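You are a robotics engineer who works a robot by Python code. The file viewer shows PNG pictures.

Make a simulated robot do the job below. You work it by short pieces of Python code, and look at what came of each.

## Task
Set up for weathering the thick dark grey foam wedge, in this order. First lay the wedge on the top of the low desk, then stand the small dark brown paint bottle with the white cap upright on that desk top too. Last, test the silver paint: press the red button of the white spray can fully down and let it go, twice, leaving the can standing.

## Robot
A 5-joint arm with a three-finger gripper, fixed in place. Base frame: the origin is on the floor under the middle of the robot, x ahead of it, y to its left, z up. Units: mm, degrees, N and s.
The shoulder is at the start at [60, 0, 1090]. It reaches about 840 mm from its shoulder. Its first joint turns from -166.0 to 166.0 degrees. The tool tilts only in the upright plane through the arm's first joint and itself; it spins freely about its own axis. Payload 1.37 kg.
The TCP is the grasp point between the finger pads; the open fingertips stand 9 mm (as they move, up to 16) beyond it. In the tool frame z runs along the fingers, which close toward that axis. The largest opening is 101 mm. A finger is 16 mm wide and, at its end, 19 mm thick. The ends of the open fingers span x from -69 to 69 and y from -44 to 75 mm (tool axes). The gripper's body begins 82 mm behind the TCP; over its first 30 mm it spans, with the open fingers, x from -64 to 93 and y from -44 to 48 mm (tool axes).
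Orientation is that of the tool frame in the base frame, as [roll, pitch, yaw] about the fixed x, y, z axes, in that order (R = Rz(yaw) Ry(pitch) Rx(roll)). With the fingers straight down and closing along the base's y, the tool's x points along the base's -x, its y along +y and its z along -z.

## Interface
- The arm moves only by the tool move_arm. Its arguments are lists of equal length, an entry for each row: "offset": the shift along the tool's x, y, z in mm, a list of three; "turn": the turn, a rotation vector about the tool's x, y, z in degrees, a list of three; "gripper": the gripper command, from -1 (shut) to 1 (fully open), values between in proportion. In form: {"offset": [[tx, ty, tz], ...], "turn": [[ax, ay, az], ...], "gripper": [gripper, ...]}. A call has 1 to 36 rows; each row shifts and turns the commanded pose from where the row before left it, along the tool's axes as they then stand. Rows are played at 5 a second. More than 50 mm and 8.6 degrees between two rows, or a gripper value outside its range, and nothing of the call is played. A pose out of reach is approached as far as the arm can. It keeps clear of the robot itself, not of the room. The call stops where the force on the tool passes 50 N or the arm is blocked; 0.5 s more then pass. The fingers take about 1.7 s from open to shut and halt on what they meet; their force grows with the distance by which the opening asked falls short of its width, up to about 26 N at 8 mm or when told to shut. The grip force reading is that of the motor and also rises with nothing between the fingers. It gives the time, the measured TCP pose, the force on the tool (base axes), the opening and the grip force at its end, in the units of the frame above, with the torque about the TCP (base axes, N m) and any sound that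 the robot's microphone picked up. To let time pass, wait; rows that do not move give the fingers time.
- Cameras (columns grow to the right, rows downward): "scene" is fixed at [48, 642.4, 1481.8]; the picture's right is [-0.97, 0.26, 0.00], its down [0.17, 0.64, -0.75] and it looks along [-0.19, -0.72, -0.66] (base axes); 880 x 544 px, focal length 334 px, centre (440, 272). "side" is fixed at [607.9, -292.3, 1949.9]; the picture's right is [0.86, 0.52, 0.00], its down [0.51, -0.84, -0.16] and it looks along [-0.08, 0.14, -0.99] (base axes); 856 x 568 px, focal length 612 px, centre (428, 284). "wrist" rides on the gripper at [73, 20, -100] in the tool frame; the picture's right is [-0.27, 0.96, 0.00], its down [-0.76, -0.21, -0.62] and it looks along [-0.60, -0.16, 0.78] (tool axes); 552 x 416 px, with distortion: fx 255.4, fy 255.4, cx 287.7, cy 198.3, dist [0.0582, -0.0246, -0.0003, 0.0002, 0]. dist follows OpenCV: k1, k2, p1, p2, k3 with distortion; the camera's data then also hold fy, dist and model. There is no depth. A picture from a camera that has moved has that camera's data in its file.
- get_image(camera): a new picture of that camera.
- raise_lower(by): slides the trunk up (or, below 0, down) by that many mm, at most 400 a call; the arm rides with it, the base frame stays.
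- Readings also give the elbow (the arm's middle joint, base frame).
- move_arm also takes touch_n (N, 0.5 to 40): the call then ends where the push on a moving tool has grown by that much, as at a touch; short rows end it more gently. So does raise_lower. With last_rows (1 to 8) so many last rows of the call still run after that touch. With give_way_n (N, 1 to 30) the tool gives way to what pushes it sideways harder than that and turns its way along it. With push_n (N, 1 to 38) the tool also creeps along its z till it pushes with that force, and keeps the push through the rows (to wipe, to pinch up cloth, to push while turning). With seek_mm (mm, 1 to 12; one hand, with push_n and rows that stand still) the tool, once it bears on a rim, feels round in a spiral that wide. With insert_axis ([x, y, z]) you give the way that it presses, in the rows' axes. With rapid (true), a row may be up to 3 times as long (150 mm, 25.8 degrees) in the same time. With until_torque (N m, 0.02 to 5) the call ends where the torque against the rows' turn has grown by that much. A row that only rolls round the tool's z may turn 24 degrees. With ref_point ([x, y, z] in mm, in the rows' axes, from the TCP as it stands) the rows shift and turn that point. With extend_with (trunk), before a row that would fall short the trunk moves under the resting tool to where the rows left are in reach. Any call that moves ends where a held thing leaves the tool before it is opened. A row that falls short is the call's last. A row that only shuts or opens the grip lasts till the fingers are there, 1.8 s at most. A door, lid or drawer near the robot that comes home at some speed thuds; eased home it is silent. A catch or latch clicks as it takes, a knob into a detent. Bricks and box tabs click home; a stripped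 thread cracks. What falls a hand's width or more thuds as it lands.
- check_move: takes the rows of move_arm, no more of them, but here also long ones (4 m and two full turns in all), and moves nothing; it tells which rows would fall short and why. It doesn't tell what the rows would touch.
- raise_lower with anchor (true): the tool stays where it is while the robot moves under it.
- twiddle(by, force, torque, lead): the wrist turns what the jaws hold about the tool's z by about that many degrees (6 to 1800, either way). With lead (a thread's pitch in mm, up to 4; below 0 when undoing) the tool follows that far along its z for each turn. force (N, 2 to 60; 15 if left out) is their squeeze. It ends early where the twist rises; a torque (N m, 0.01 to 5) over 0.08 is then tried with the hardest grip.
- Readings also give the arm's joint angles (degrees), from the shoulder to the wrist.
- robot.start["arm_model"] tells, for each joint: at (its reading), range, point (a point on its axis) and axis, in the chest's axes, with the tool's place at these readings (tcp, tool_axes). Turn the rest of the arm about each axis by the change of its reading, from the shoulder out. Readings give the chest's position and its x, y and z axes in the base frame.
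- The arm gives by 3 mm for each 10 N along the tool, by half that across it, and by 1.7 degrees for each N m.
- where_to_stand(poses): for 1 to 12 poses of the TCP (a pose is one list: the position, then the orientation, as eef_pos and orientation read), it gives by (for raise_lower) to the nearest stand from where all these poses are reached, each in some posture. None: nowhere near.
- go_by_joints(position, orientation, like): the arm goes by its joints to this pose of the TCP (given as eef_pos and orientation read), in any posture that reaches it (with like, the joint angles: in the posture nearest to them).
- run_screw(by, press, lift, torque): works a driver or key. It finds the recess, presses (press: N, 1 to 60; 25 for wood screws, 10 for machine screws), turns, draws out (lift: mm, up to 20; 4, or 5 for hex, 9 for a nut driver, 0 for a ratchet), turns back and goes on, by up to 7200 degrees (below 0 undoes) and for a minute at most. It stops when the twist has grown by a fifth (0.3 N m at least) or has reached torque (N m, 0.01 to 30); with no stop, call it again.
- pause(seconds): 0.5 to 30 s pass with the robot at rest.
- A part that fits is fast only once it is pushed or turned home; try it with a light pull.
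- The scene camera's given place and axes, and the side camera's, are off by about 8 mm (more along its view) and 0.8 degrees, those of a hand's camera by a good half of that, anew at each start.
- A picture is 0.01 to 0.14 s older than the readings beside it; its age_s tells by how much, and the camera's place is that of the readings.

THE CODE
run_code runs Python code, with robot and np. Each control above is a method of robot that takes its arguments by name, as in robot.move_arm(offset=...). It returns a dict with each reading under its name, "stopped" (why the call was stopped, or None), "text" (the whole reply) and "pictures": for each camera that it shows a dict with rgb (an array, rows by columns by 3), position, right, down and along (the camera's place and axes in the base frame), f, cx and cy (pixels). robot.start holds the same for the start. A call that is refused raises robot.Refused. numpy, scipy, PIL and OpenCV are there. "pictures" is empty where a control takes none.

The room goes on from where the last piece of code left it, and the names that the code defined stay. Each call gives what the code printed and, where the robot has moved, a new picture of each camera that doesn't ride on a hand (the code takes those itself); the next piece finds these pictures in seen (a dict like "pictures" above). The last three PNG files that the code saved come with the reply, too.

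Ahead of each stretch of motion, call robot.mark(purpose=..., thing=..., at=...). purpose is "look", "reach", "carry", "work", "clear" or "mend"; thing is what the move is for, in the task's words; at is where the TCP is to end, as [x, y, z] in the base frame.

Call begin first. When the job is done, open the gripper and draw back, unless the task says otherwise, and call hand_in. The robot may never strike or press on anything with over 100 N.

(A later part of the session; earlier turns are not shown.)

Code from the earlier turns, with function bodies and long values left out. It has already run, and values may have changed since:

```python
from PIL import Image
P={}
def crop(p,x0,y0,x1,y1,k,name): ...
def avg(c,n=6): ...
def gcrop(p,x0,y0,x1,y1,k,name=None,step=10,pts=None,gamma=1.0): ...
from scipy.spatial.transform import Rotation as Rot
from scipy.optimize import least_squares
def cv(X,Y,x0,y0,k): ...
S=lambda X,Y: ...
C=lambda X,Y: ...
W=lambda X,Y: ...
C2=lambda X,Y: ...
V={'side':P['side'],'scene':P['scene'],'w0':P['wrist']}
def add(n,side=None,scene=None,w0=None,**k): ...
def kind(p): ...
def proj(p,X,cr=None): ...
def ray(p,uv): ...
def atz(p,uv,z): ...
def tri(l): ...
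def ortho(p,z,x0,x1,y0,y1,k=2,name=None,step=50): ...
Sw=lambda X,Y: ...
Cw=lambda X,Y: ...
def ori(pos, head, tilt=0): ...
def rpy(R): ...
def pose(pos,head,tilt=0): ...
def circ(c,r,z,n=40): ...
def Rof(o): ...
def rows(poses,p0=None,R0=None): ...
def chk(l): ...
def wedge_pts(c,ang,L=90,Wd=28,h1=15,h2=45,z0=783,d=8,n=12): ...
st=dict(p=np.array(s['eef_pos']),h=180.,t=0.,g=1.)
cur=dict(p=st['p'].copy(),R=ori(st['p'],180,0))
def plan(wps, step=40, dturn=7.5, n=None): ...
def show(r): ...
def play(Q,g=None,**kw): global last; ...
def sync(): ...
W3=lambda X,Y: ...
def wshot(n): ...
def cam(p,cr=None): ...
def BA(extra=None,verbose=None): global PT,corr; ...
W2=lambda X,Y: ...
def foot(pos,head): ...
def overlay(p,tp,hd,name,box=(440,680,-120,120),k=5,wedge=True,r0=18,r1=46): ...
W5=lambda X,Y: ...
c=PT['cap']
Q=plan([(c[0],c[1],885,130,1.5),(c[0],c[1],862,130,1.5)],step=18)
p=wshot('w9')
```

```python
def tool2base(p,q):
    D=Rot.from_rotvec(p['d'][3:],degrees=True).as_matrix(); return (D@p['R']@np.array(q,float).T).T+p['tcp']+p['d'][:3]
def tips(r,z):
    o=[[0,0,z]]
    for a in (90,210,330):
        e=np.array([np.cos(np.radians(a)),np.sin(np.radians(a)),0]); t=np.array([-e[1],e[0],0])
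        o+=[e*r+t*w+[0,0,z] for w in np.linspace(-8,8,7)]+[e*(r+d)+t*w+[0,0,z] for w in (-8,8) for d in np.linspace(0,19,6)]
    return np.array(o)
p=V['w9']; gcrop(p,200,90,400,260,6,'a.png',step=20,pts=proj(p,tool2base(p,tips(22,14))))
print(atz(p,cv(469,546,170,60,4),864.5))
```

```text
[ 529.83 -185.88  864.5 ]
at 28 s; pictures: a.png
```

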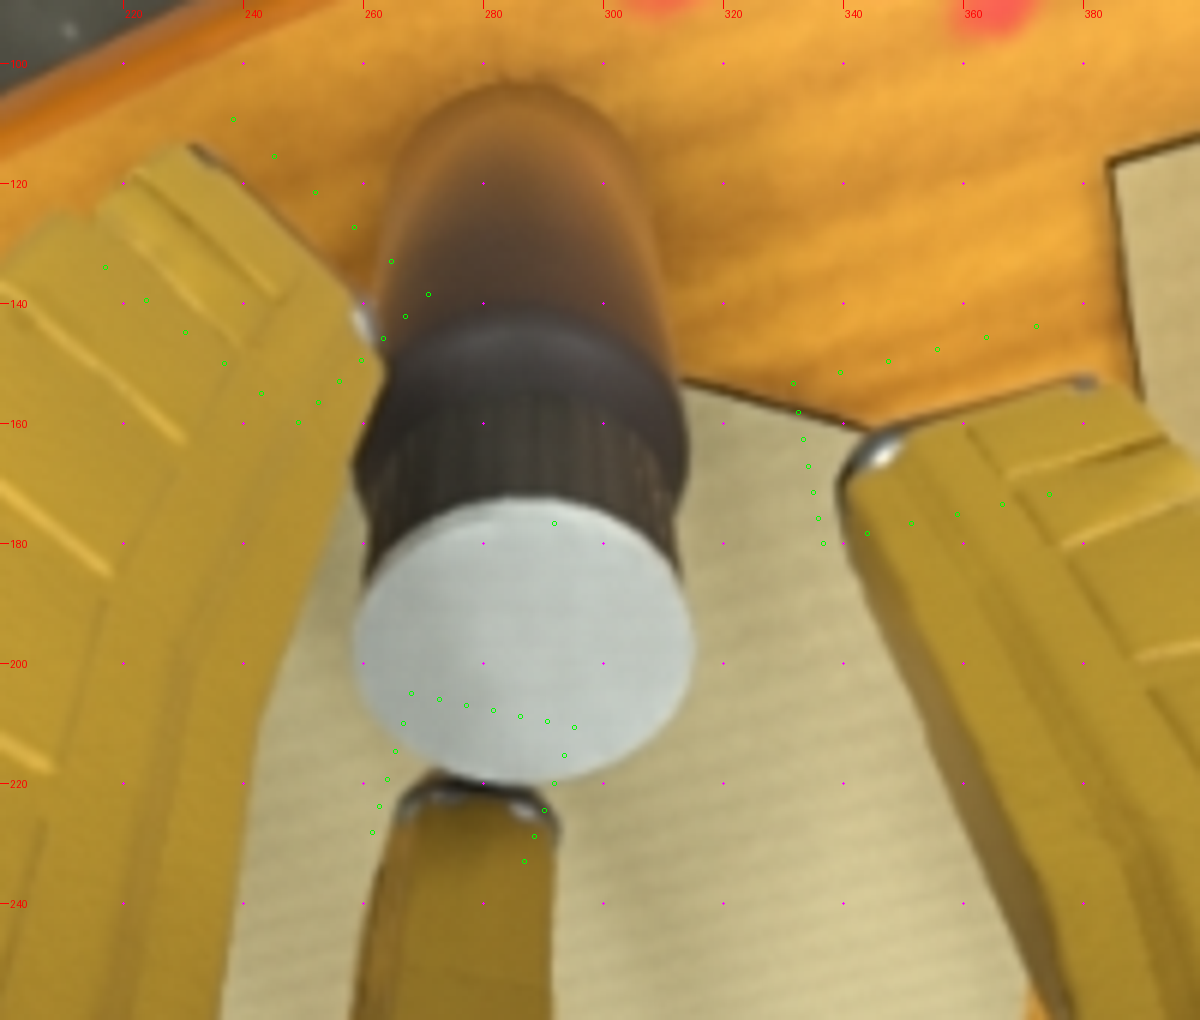

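```python
W6=lambda X,Y:np.array(cv(X,Y,200,90,6))
def fp(a,r,w,z,o):
    e=np.array([np.cos(np.radians(a)),np.sin(np.radians(a)),0]); t=np.array([-e[1],e[0],0]); return proj(p,tool2base(p,e*r+t*w+[o[0],o[1],z]))
def rs(x):
    r,z,r2,z2=x[:4]; o=x[4:]
    return np.r_[fp(90,r,-8,z,o)-W6(845,440),fp(90,r2,-8,z2,o)-W6(1105,372),fp(330,r,8,z,o)-W6(385,325),fp(330,r2,8,z2,o)-W6(190,140),fp(210,r,0,z,o)-W6(478,785),o*0.7]
so=least_squares(rs,[25,10,44,10,0,0]); print(so.x,so.fun)
```

```text
[24.96  6.19 43.82  6.35 -0.7  -0.17] [-0.18 -1.3  -0.85  0.05  1.32 -0.24 -1.02  0.02  1.01  1.64 -0.49 -0.12]
at 28 s; pictures: none, as the robot has not moved
```

```python
robot.mark(purpose='reach',thing='small dark brown paint bottle with the white cap',at=[530,-185.5,852])
st['p']=np.array([532.0,-185.0,862.]); cur['p']=st['p'].copy()
Q=np.array([[530.6,-185.3,857,130,1.5],[529.9,-185.5,852,130,1.5],[529.9,-185.5,852,130,1.5],[529.9,-185.5,852,130,1.5]])
r=play(Q,[-0.1,-0.2,-0.6,-0.6])
p=wshot('w10'); gcrop(p,170,60,420,300,4,'a.png',step=20,pts=proj(p,np.r_[circ(PT['cap'],13.5,864.5),circ(PT['cap'],15,781.5)]))
```

```text
{'stopped': None, 'time_s': 29.2, 'eef_pos': [531.1, -184.1, 851.9], 'orientation': [178.7, 1.2, 130.2], 'wrist_force': [-0.1, -0.4, 0.5], 'moment': [0.04, -0.01, -0.01], 'finger_gap': 21.3, 'finger_force': 9.4, 'joint angles': [20.5, 41.9, 0.0, 73.3, 0.0, 63.5, 29.4], 'trunk travel left (down, up)': [-335.0, 255.0]}
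  > mean force: [0.06, -0.11, 0.79]
  > joints allow a turn about the tool's z of: [140.0, -200.0]
aim [ 529.9 -185.5  852.   130.     1.5] err [ 1.2  1.4 -0.1]
at 29 s; pictures: scene, side, a.png
```

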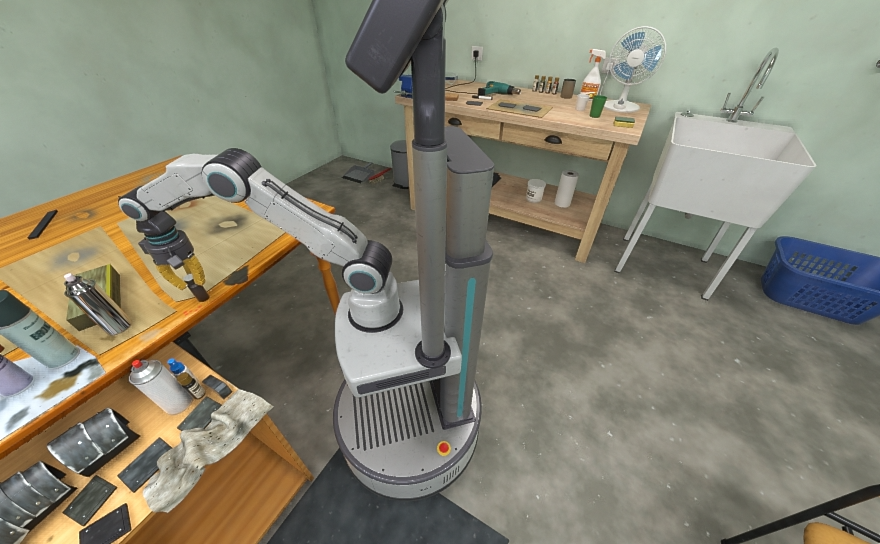

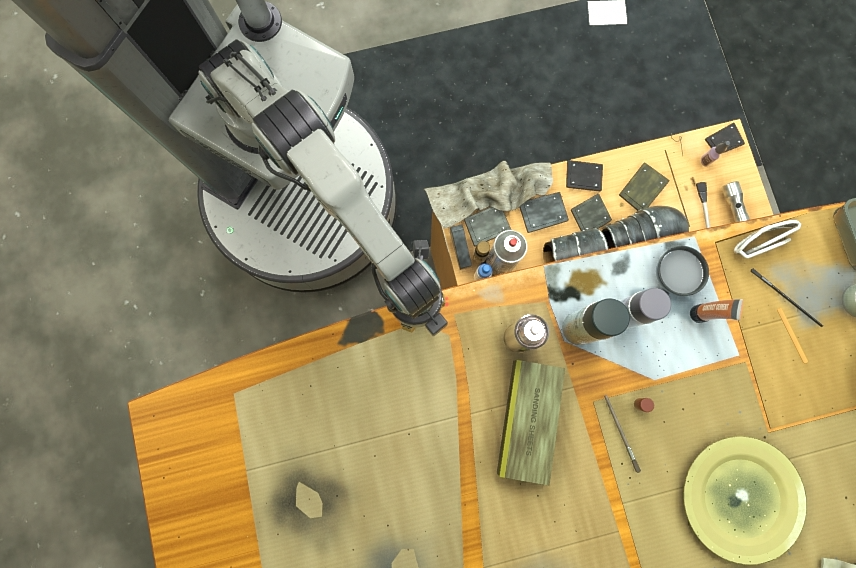

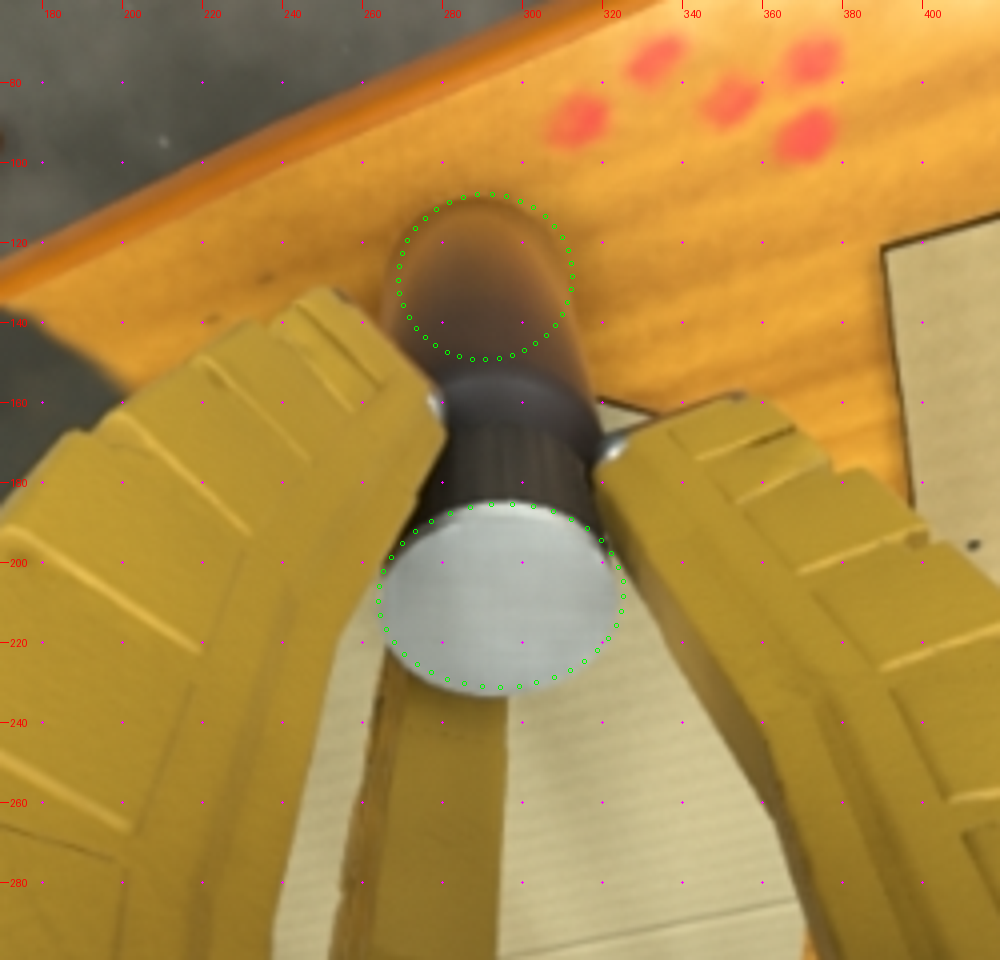

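```python
robot.mark(purpose='carry',thing='small dark brown paint bottle with the white cap',at=[660,104,672])
st['p']=np.array([530.7,-184.6,852.]); cur['p']=st['p'].copy()
Q=plan([(530,-185,930,130,1.5),(530,-130,930,134,1.5),(550,70,930,150,1.5),(640,115,900,155,1.5),(646,112,785,155,2)],step=35)
Q=np.r_[[[*st['p'],130,1.5]]*3,Q]; print(Q.round())
off,tu=rows([(q[:3],ori(q[:3],q[3],q[4])) for q in np.r_[Q,[[655,107,730,155,2.3],[660,104,690,155,2.3],[660,104,668,155,2.3]]]]); c=robot.check_move(offset=off,turn=tu,gripper=[-.7]*len(off)); print(c['text'])
if 'every' in c['text']:
    r=play(Q,-0.7)
    p=wshot('w11'); gcrop(p,0,0,552,416,3,'a.png',step=20,pts=proj(p,np.r_[np.array([v for k,v in PT.items() if k[0] in 'db']),circ((660,104),15,601.5)]))
```

```text
[[ 531. -185.  852.  130.    2.]
 [ 531. -185.  852.  130.    2.]
 [ 531. -185.  852.  130.    2.]
 [ 531. -184.  863.  130.    2.]
 [ 531. -178.  885.  130.    2.]
 [ 532. -154.  907.  132.    2.]
 [ 537. -122.  916.  135.    2.]
 [ 543.  -89.  920.  138.    2.]
 [ 550.  -56.  920.  140.    2.]
 [ 559.  -24.  918.  143.    2.]
 [ 571.    7.  912.  145.    2.]
 [ 583.   37.  904.  148.    2.]
 [ 598.   64.  892.  150.    2.]
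 [ 615.   87.  874.  152.    2.]
 [ 630.  103.  849.  154.    2.]
 [ 641.  111.  818.  155.    2.]
 [ 645.  112.  796.  155.    2.]
 [ 646.  112.  785.  155.    2.]]
every row is in reach
{'stopped': None, 'time_s': 33.9, 'eef_pos': [644.6, 108.6, 783.1], 'orientation': [178.5, 1.5, 154.9], 'wrist_force': [0.1, -0.2, -0.3], 'moment': [0.02, 0.02, -0.03], 'finger_gap': 18.5, 'finger_force': 17.1, 'joint angles': [-11.0, 70.1, 0.0, 28.9, 0.0, 79.4, 36.1], 'trunk travel left (down, up)': [-335.0, 255.0]}
  > joints allow a turn about the tool's z of: [130.0, -200.0]
aim [646. 112. 785. 155.   2.] err [-1.4 -3.4 -1.9]
at 34 s; pictures: scene, side, a.png
```

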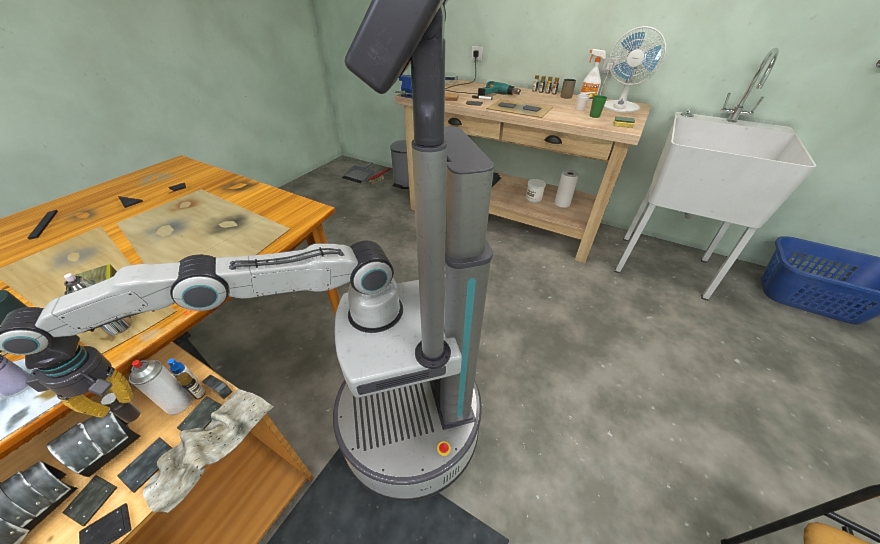

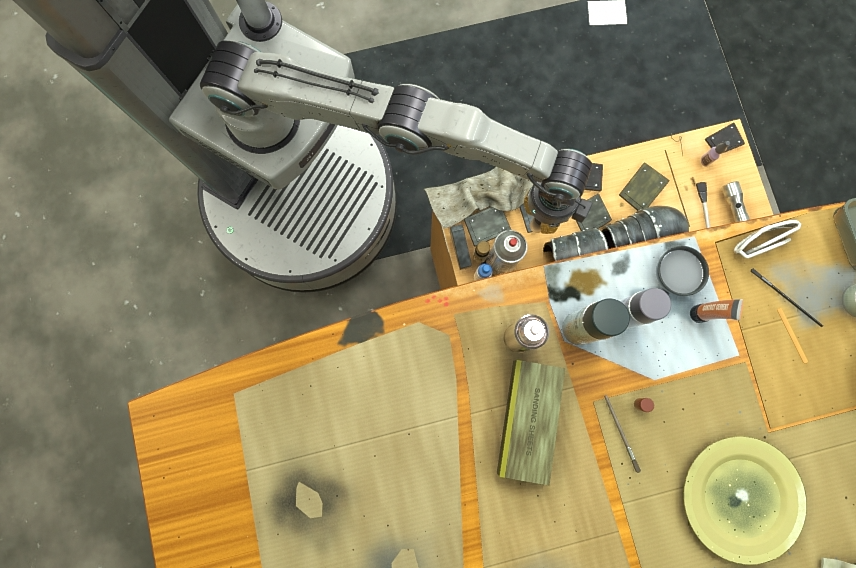

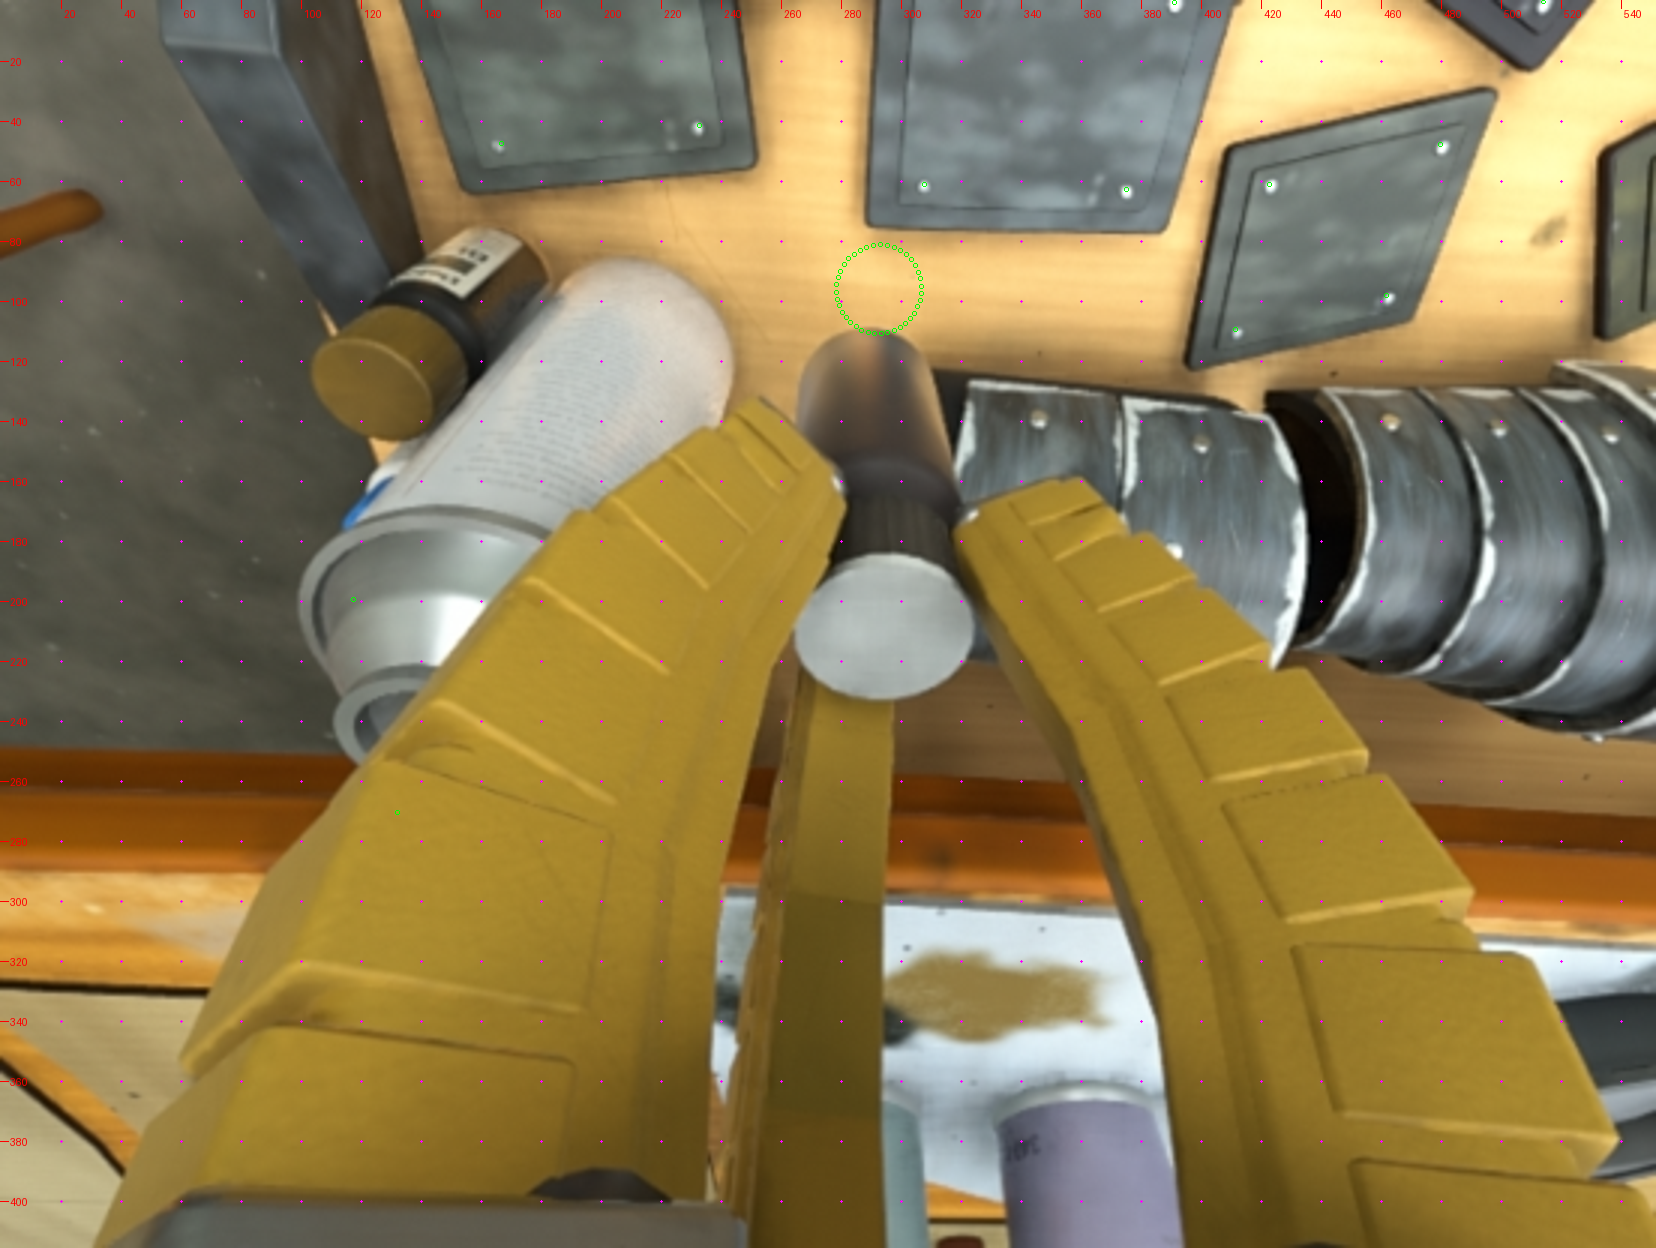

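```python
ZD=601.3; p=V['w11']
overlay(p,np.array([661,103,671.]),155,'a.png',box=(540,780,-20,220),wedge=False,r0=14,r1=48)
print(atz(p,W3(900,893),781),atz(p,W3(1600,925),781),atz(p,W3(100,870),781), atz(p,W3(935,372),ZD),atz(p,W3(868,225),ZD+5),atz(p,W3(1165,232),ZD+5))
print(atz(V['side'],S(1000,797),779))
rim=tri([(P['side'],S(775,674)),(P['scene'],C(571,314)),(P['wrist'],W(555,602))]); print(rim)
gcrop(p,60,60,300,280,5,'b.png',step=20,pts=proj(p,np.r_[circ(rim,33,rim[2]),circ(rim,32.5,ZD),circ(rim,16,786)]))
```

```text
[724.79  49.18 781.  ] [852.21 172.9  781.  ] [597.1  -73.55 781.  ] [696.64 101.06 601.3 ] [640.31 115.31 606.3 ] [706.4  187.87 606.3 ]
[691.31  23.53 779.  ]
[620.19  27.31 761.15]
at 34 s; pictures: a.png, b.png
```

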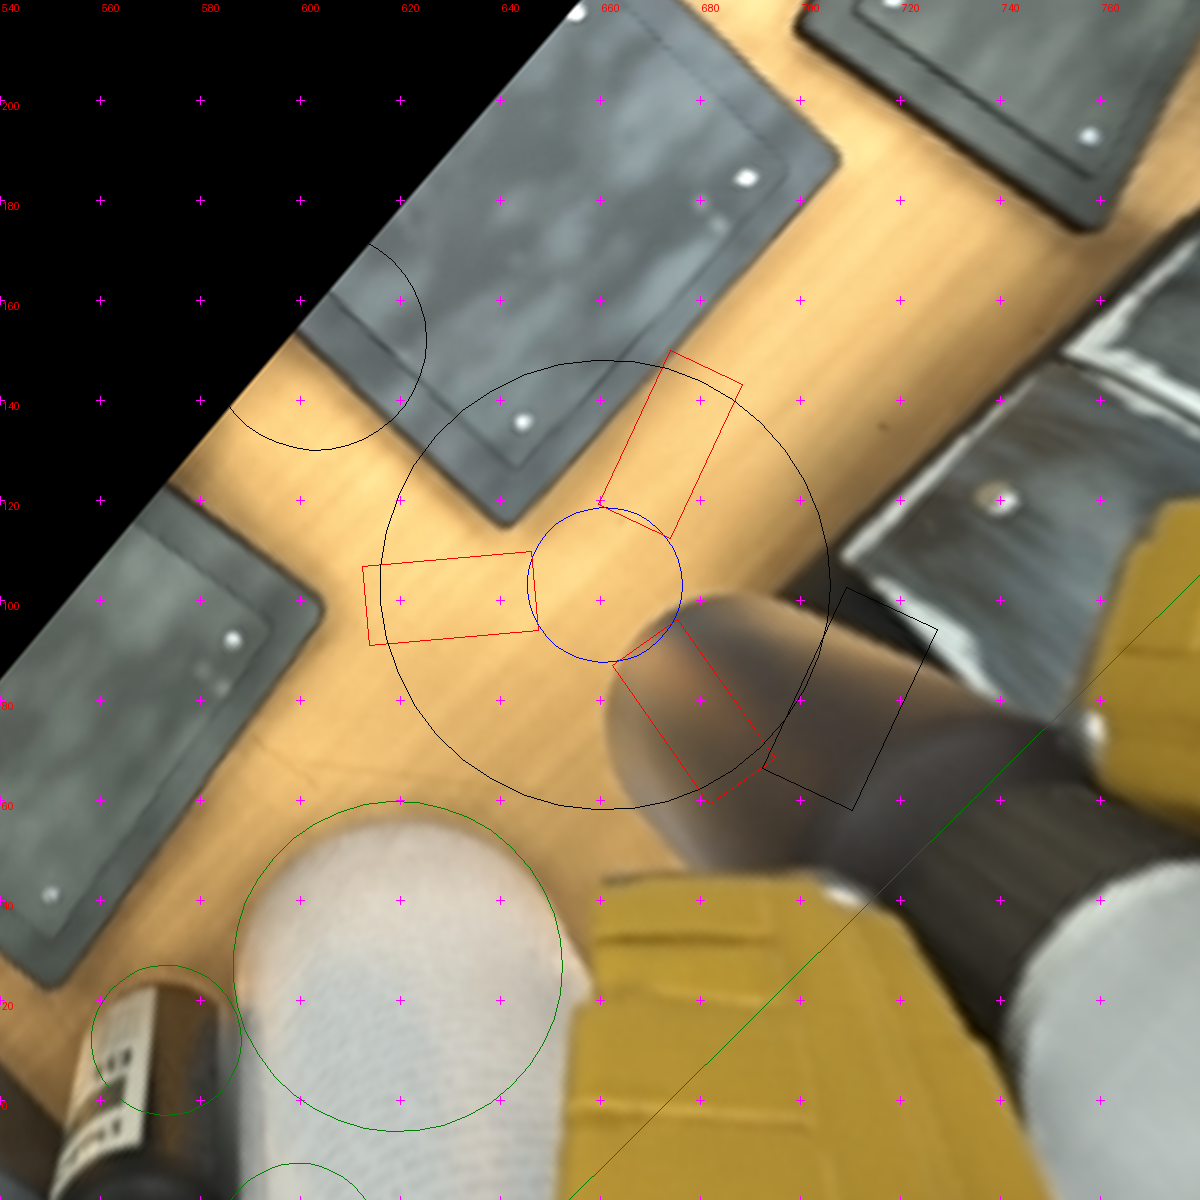

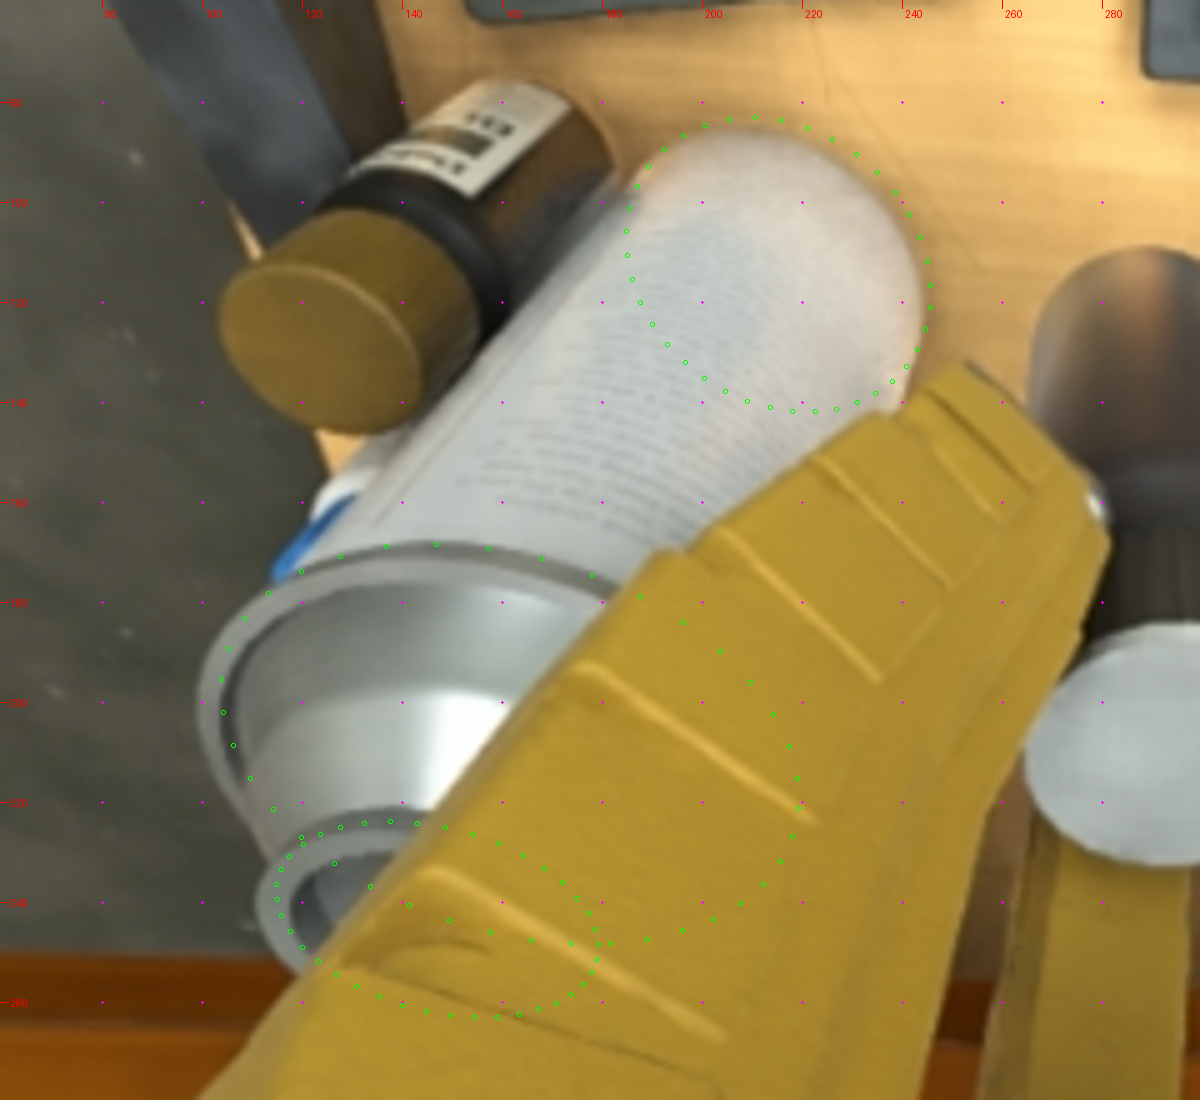

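```python
robot.mark(purpose='carry',thing='small dark brown paint bottle with the white cap',at=[660,103,672])
st['p']=np.array([644.8,109.0,783.3]); cur['p']=st['p'].copy()
r=play(plan([(656,105,745,156,2.3),(660,103,715,157,2.4),(660,103,690,157,2.4)],step=25))
e=np.array(r['eef_pos'])-st['p']
if not r['stopped'] and np.linalg.norm(r['wrist_force'])<3 and np.linalg.norm(e)<4:
    st['p']=st['p']+0.6*e; cur['p']=st['p'].copy()
    r=play(np.array([[660,103,z,157,2.4] for z in [686,682,679,677,675,673,671,669,667,665]]),touch_n=2.5)
p=wshot('w12'); gcrop(p,0,0,552,416,2,'a.png',step=40,pts=proj(p,circ((660,103),15,601.3)))
```

```text
{'stopped': None, 'time_s': 35.5, 'eef_pos': [656.2, 105.4, 692.7], 'orientation': [178.3, 1.9, 156.8], 'wrist_force': [-0.4, 0.2, -0.6], 'moment': [-0.02, 0.01, 0.02], 'finger_gap': 18.5, 'finger_force': 17.3, 'joint angles': [-10.4, 83.0, 0.0, 19.5, 0.0, 75.7, 33.5], 'trunk travel left (down, up)': [-335.0, 255.0]}
  > joints allow a turn about the tool's z of: [140.0, -200.0]
aim [660.  103.  690.  157.    2.4] err [-3.8  2.4  2.7]
at 36 s; pictures: scene, side, a.png
```

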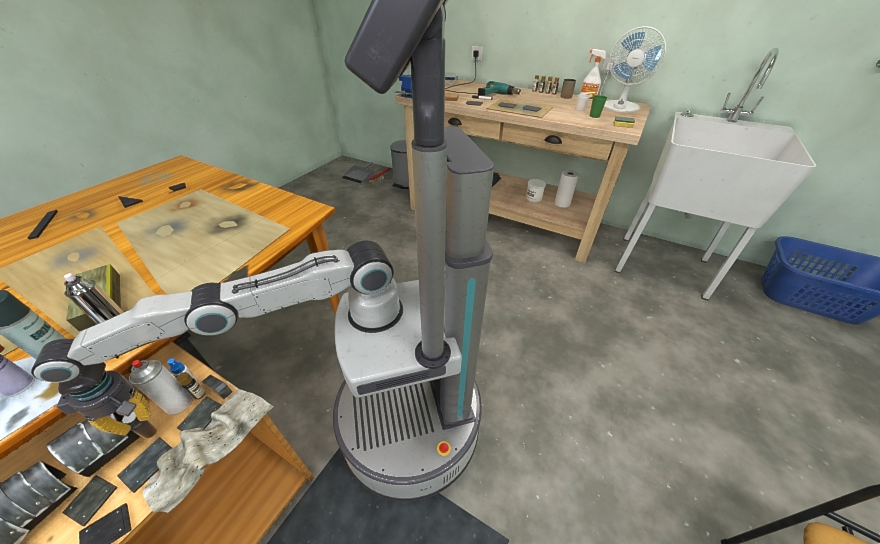

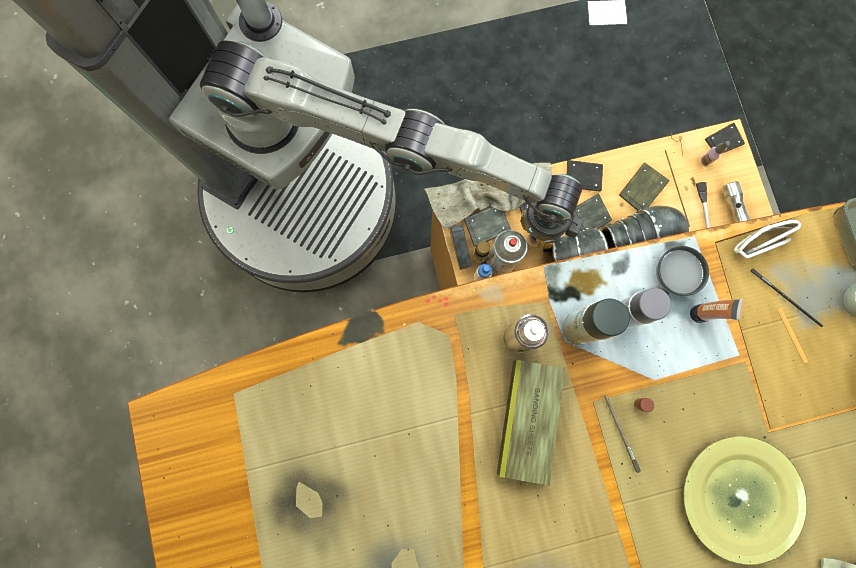

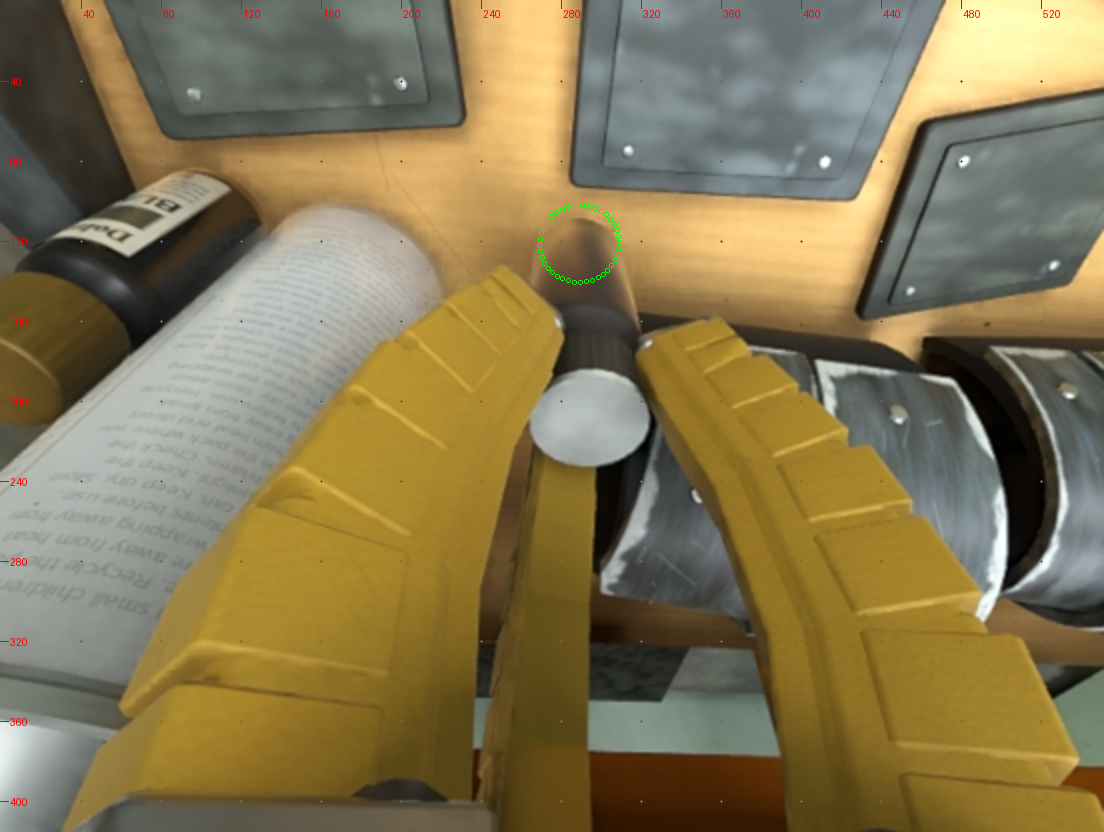

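```python
robot.mark(purpose='carry',thing='small dark brown paint bottle with the white cap',at=[659,103,672])
st['p']=np.array([658.5,105.4,692.]); cur['p']=st['p'].copy()
zs=[688,684,680,677,675,673,671,669,667,665]; f=np.minimum(np.arange(1,11)/3,1)
r=play(np.array([[658.5+0.5*u,105.4-2.8*u,z,157,2.4+0.8*u] for z,u in zip(zs,f)]),touch_n=2.5)
p=wshot('w13'); gcrop(p,0,0,552,416,2,'a.png',step=40,pts=proj(p,np.r_[circ((660,103),15,601.3),circ(rim,32.5,ZD)]))
```

```text
{'stopped': "stopped in row 6: the force on the tool changed by as much as was asked; the commanded pose now lies on the row's line, as far along as the tool got", 'time_s': 37.3, 'eef_pos': [659.1, 101.0, 676.2], 'orientation': [177.9, 2.8, 156.9], 'wrist_force': [0.0, 0.5, 0.8], 'moment': [-0.01, 0.02, -0.04], 'finger_gap': 18.7, 'finger_force': 17.6, 'joint angles': [-9.9, 81.8, 0.0, 25.5, 0.0, 69.6, 33.0], 'trunk travel left (down, up)': [-335.0, 255.0]}
  > joints allow a turn about the tool's z of: [140.0, -200.0]
  > stopped in row 6: the force on the tool changed by as much as was asked; the commanded pose now lies on the row's line, as far along as the tool got
aim [659.  102.6 665.  157.    3.2] err [ 0.1 -1.6 11.2]
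at 37 s; pictures: scene, side, a.png
```

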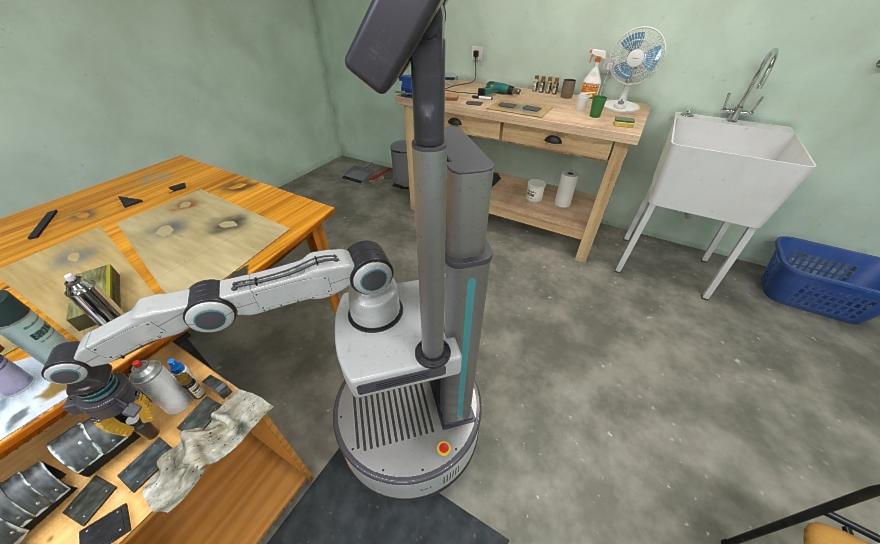

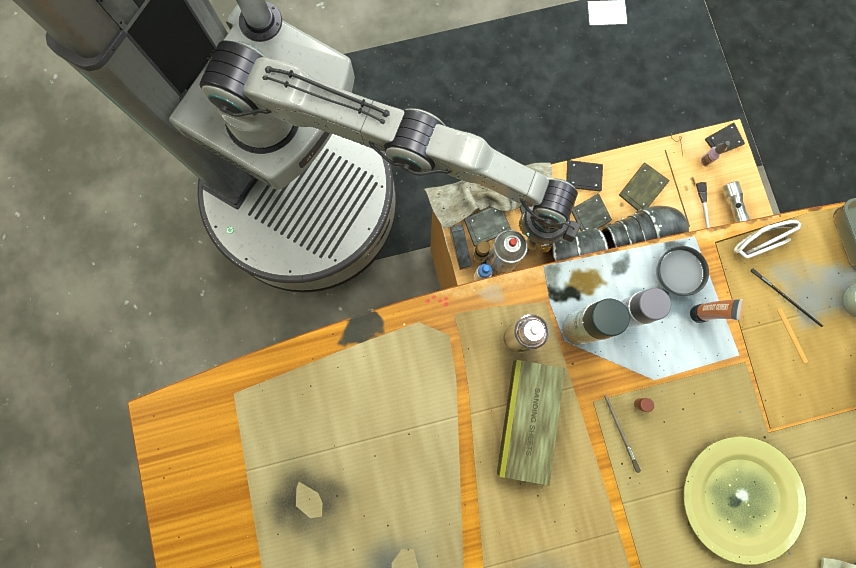

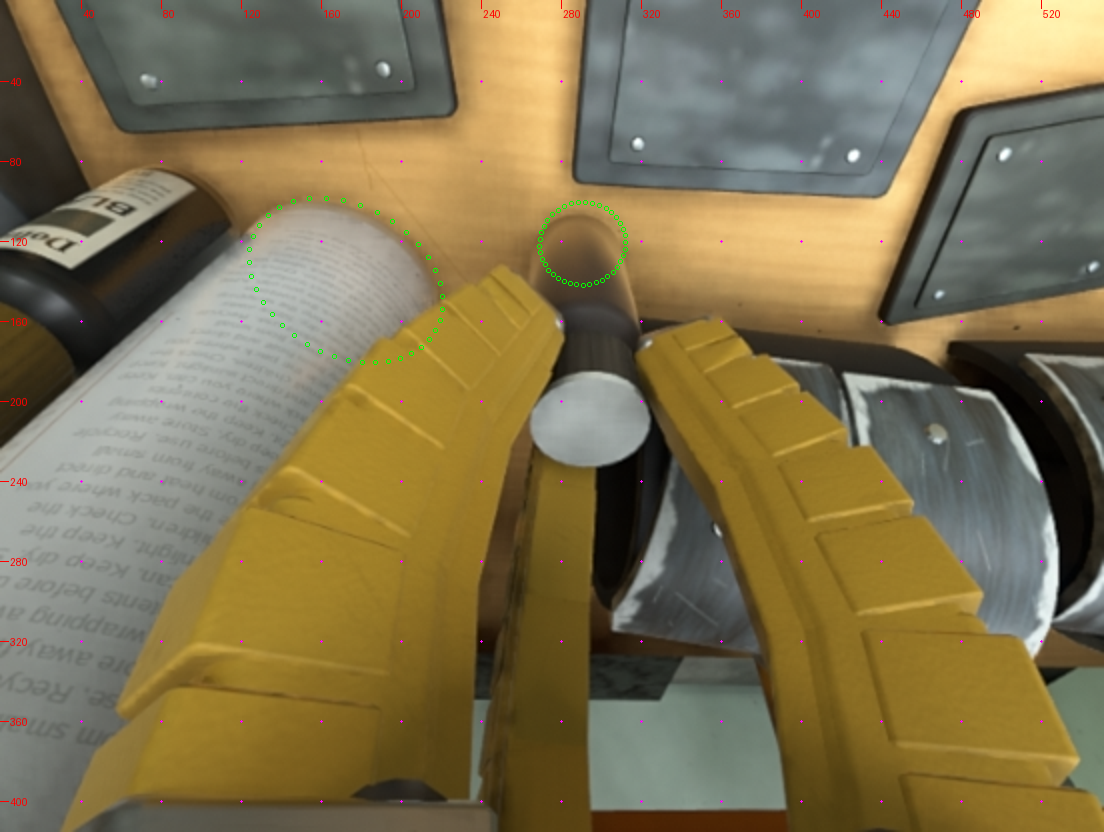

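```python
def pnp(p,o):
    X=np.array([PT[k] for k in o]); uv=np.array(list(o.values()))
    def f(d):
        p['d']=d; return np.r_[((proj(p,X)-uv)/.4).ravel(),(d-p['prior'])/[3,3,3,.3,.3,.3]]
    so=least_squares(f,p['prior']); p['d']=so.x; print(so.x,so.fun)
pnp(V['w13'],{'dA1':W2(149,81),'dA2':W2(383,69),'dB1':W2(638,143.5),'dB2':W2(853.5,156),'dC1':W2(1005,154),'dC4':W2(939,294),'dC3':W2(1093,267)})
pnp(V['w12'],{'dA1':W2(194,94),'dA2':W2(401,83.5),'dB1':W2(628.5,150),'dB2':W2(825,161.5),'dC1':W2(964,160.5),'dC4':W2(910,290),'dC3':W2(1054,265.5)})
ims=[gcrop(V[k],245,80,345,245,5,step=20) for k in ('w10','w12','w13')]
o=Image.new('RGB',(1500,825)); [o.paste(im,(500*i,0)) for i,im in enumerate(ims)]; o.save('a.png')
ims=[gcrop(q,470,200,590,290,6,step=20) for q in (P['side'],avg('side',3))]
o=Image.new('RGB',(1440,540)); [o.paste(im,(720*i,0)) for i,im in enumerate(ims)]; o.save('b.png')
print('scratch',tri([(V['w13'],W2(371,190)),(V['w12'],W2(387,190)),(V['w6'],W2(1005,320)),(V['w5'],W3(1268,298))]))
```

```text
[ 0.51  0.5  -1.59 -0.25  0.14  0.01] [-0.31 -0.36  0.67 -0.06 -0.6   0.99  0.27 -0.71 -0.72  0.78  0.39 -0.38
  0.4  -0.39  0.17  0.17 -0.53 -0.34  0.05 -0.02]
[ 0.47 -0.01 -0.56 -0.14 -0.08  0.08] [ 0.1  -0.65  0.08  0.06 -0.57  0.87  0.02 -0.06 -0.3   0.6   0.64 -0.29
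  0.14 -0.62  0.16 -0.   -0.19  0.24 -0.34 -0.02]
scratch [603.13  64.   602.96]
at 37 s; pictures: a.png, b.png
```

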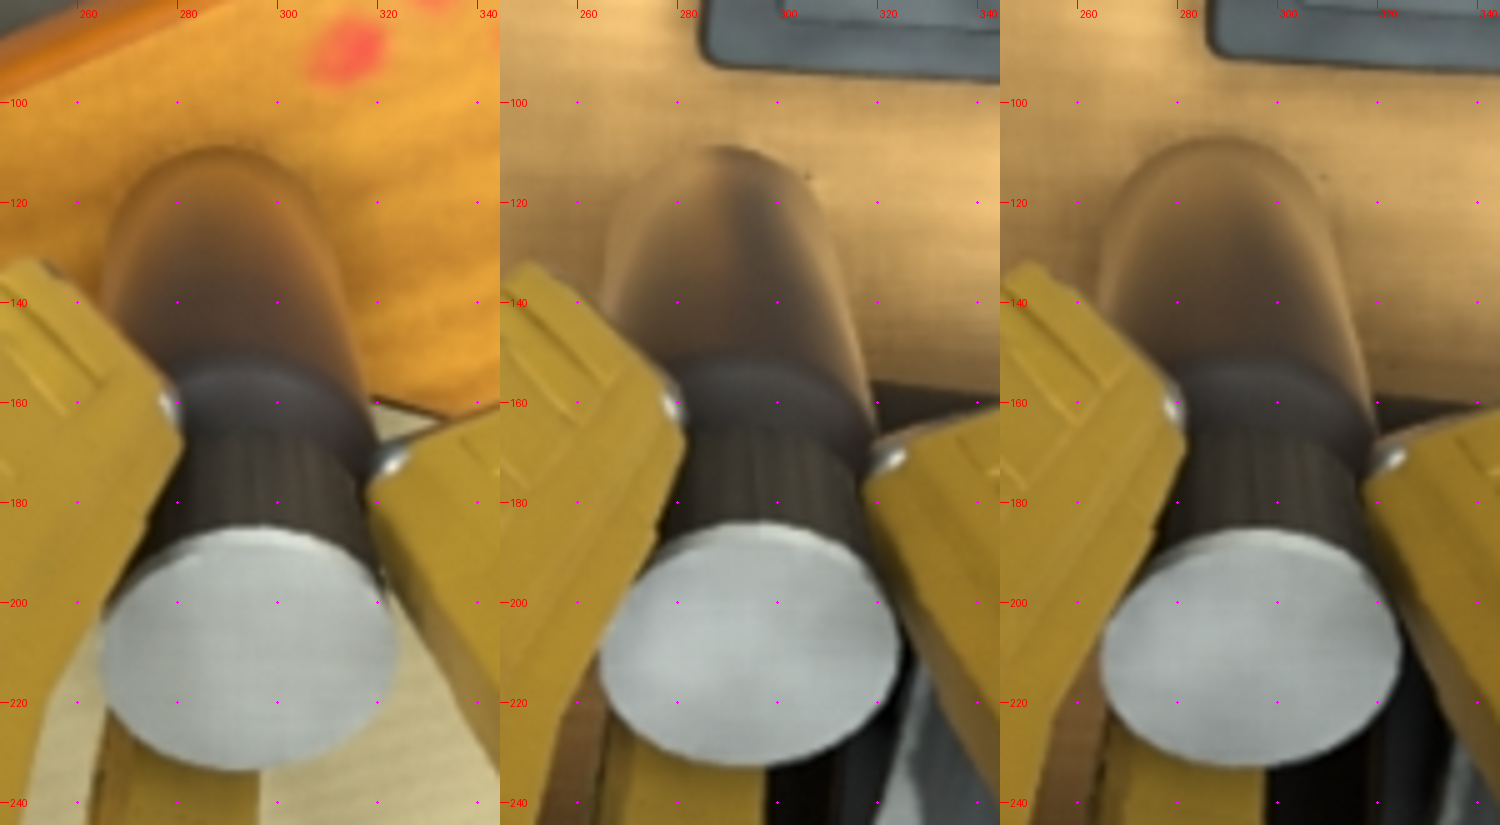

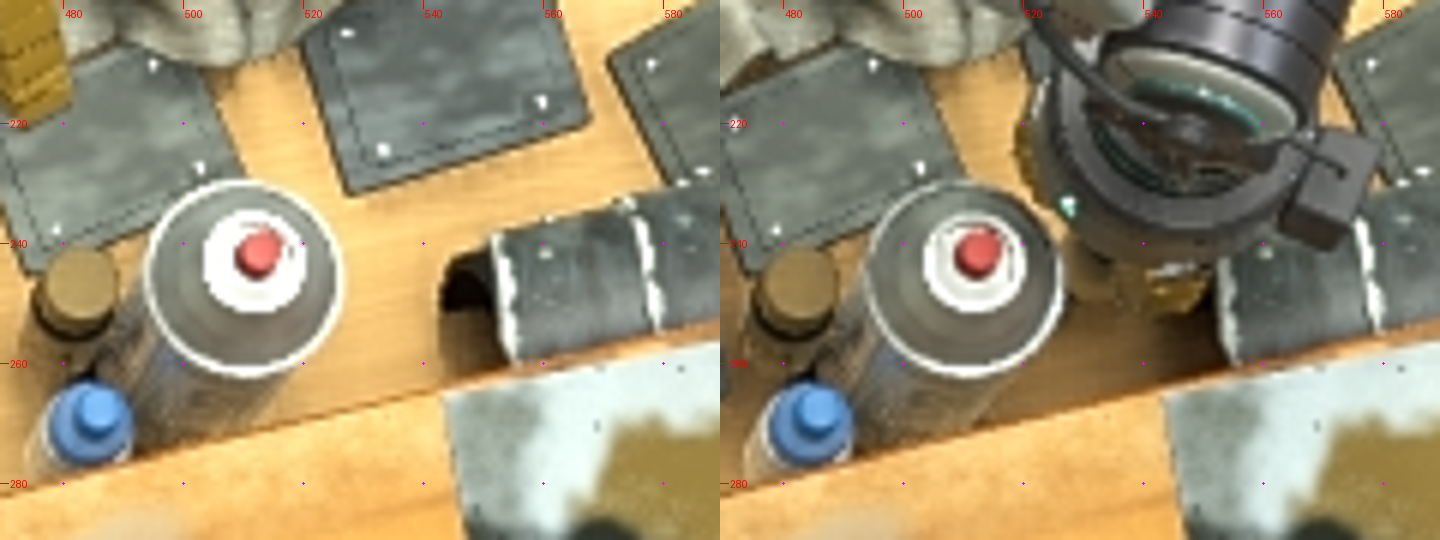

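```python
st['p']=np.array([659.1,101.5,676.]); cur['p']=st['p'].copy()
robot.mark(purpose='clear',thing='small dark brown paint bottle with the white cap',at=[658,103,715])
r=play(np.array([[*st['p'],157,3.2]]),-0.15)
r=play(plan([(659,102,700,157,3.4),(658,103,715,157,3.4)],step=20))
p=wshot('w14'); gcrop(p,0,0,552,416,2,'b.png',step=40)
if not r['stopped'] and np.linalg.norm(r['wrist_force'])<3:
    robot.mark(purpose='reach',thing='red button of the white spray can',at=[619.5,26.5,830])
    Q=plan([(650,108,800,157,2.5),(634,85,875,155,1),(619.5,26.5,865,152,0),(619.5,26.5,832,152,0)],step=28); print(Q.round())
    r=play(Q,np.maximum(np.linspace(-0.25,-1.4,len(Q)),-1))
    p=wshot('w15'); gcrop(p,200,80,400,280,6,'a.png',step=20,pts=proj(p,np.r_[circ(PT['button'],6.5,PT['button'][2],16),circ(rim,33,761),tool2base(p,[[0,0,0],[0,0,5]])]))
```

```text
{'stopped': None, 'time_s': 38.2, 'eef_pos': [659.1, 101.0, 676.2], 'orientation': [177.9, 2.7, 157.0], 'wrist_force': [-1.3, 0.0, 1.0], 'moment': [0.01, -0.01, 0.01], 'finger_gap': 41.8, 'finger_force': 3.0, 'joint angles': [-9.9, 82.0, 0.0, 25.0, 0.0, 70.0, 33.0], 'trunk travel left (down, up)': [-335.0, 255.0]}
  > mean force: [0.22, 0.16, 0.06]
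  > joints allow a turn about the tool's z of: [140.0, -200.0]
aim [659.1 101.5 676.  157.    3.2] err [ 0.  -0.5  0.2]
{'stopped': None, 'time_s': 39.4, 'eef_pos': [658.7, 102.5, 713.6], 'orientation': [177.7, 2.6, 156.9], 'wrist_force': [-0.1, 0.3, 1.4], 'moment': [0.01, 0.01, -0.01], 'finger_gap': 41.8, 'finger_force': 3.3, 'joint angles': [-10.1, 77.6, 0.0, 26.7, 0.0, 72.7, 33.2], 'trunk travel left (down, up)': [-335.0, 255.0]}
  > joints allow a turn about the tool's z of: [140.0, -200.0]
aim [658.  103.  715.  157.    3.4] err [ 0.7 -0.5 -1.4]
[[657. 103. 723. 157.   3.]
 [655. 104. 740. 157.   3.]
 [652. 102. 765. 157.   3.]
 [648.  98. 789. 156.   2.]
 [643.  91. 813. 156.   2.]
 [638.  80. 834. 155.   1.]
 [630.  62. 850. 154.   1.]
 [623.  39. 852. 153.   0.]
 [620.  28. 840. 152.   0.]
 [620.  26. 832. 152.   0.]]
{'stopped': None, 'time_s': 42.4, 'eef_pos': [623.3, 27.9, 832.7], 'orientation': [179.5, 0.0, 151.9], 'wrist_force': [0.3, 0.0, -0.5], 'moment': [0.04, -0.05, -0.02], 'finger_gap': 0.0, 'finger_force': 22.9, 'joint angles': [-3.4, 58.7, 0.0, 43.2, 0.0, 78.4, 31.4], 'trunk travel left (down, up)': [-335.0, 255.0]}
  > joints allow a turn about the tool's z of: [140.0, -200.0]
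aim [619.5  26.5 832.  152.    0. ] err [3.8 1.4 0.7]
at 42 s; pictures: scene, side, b.png, a.png
```

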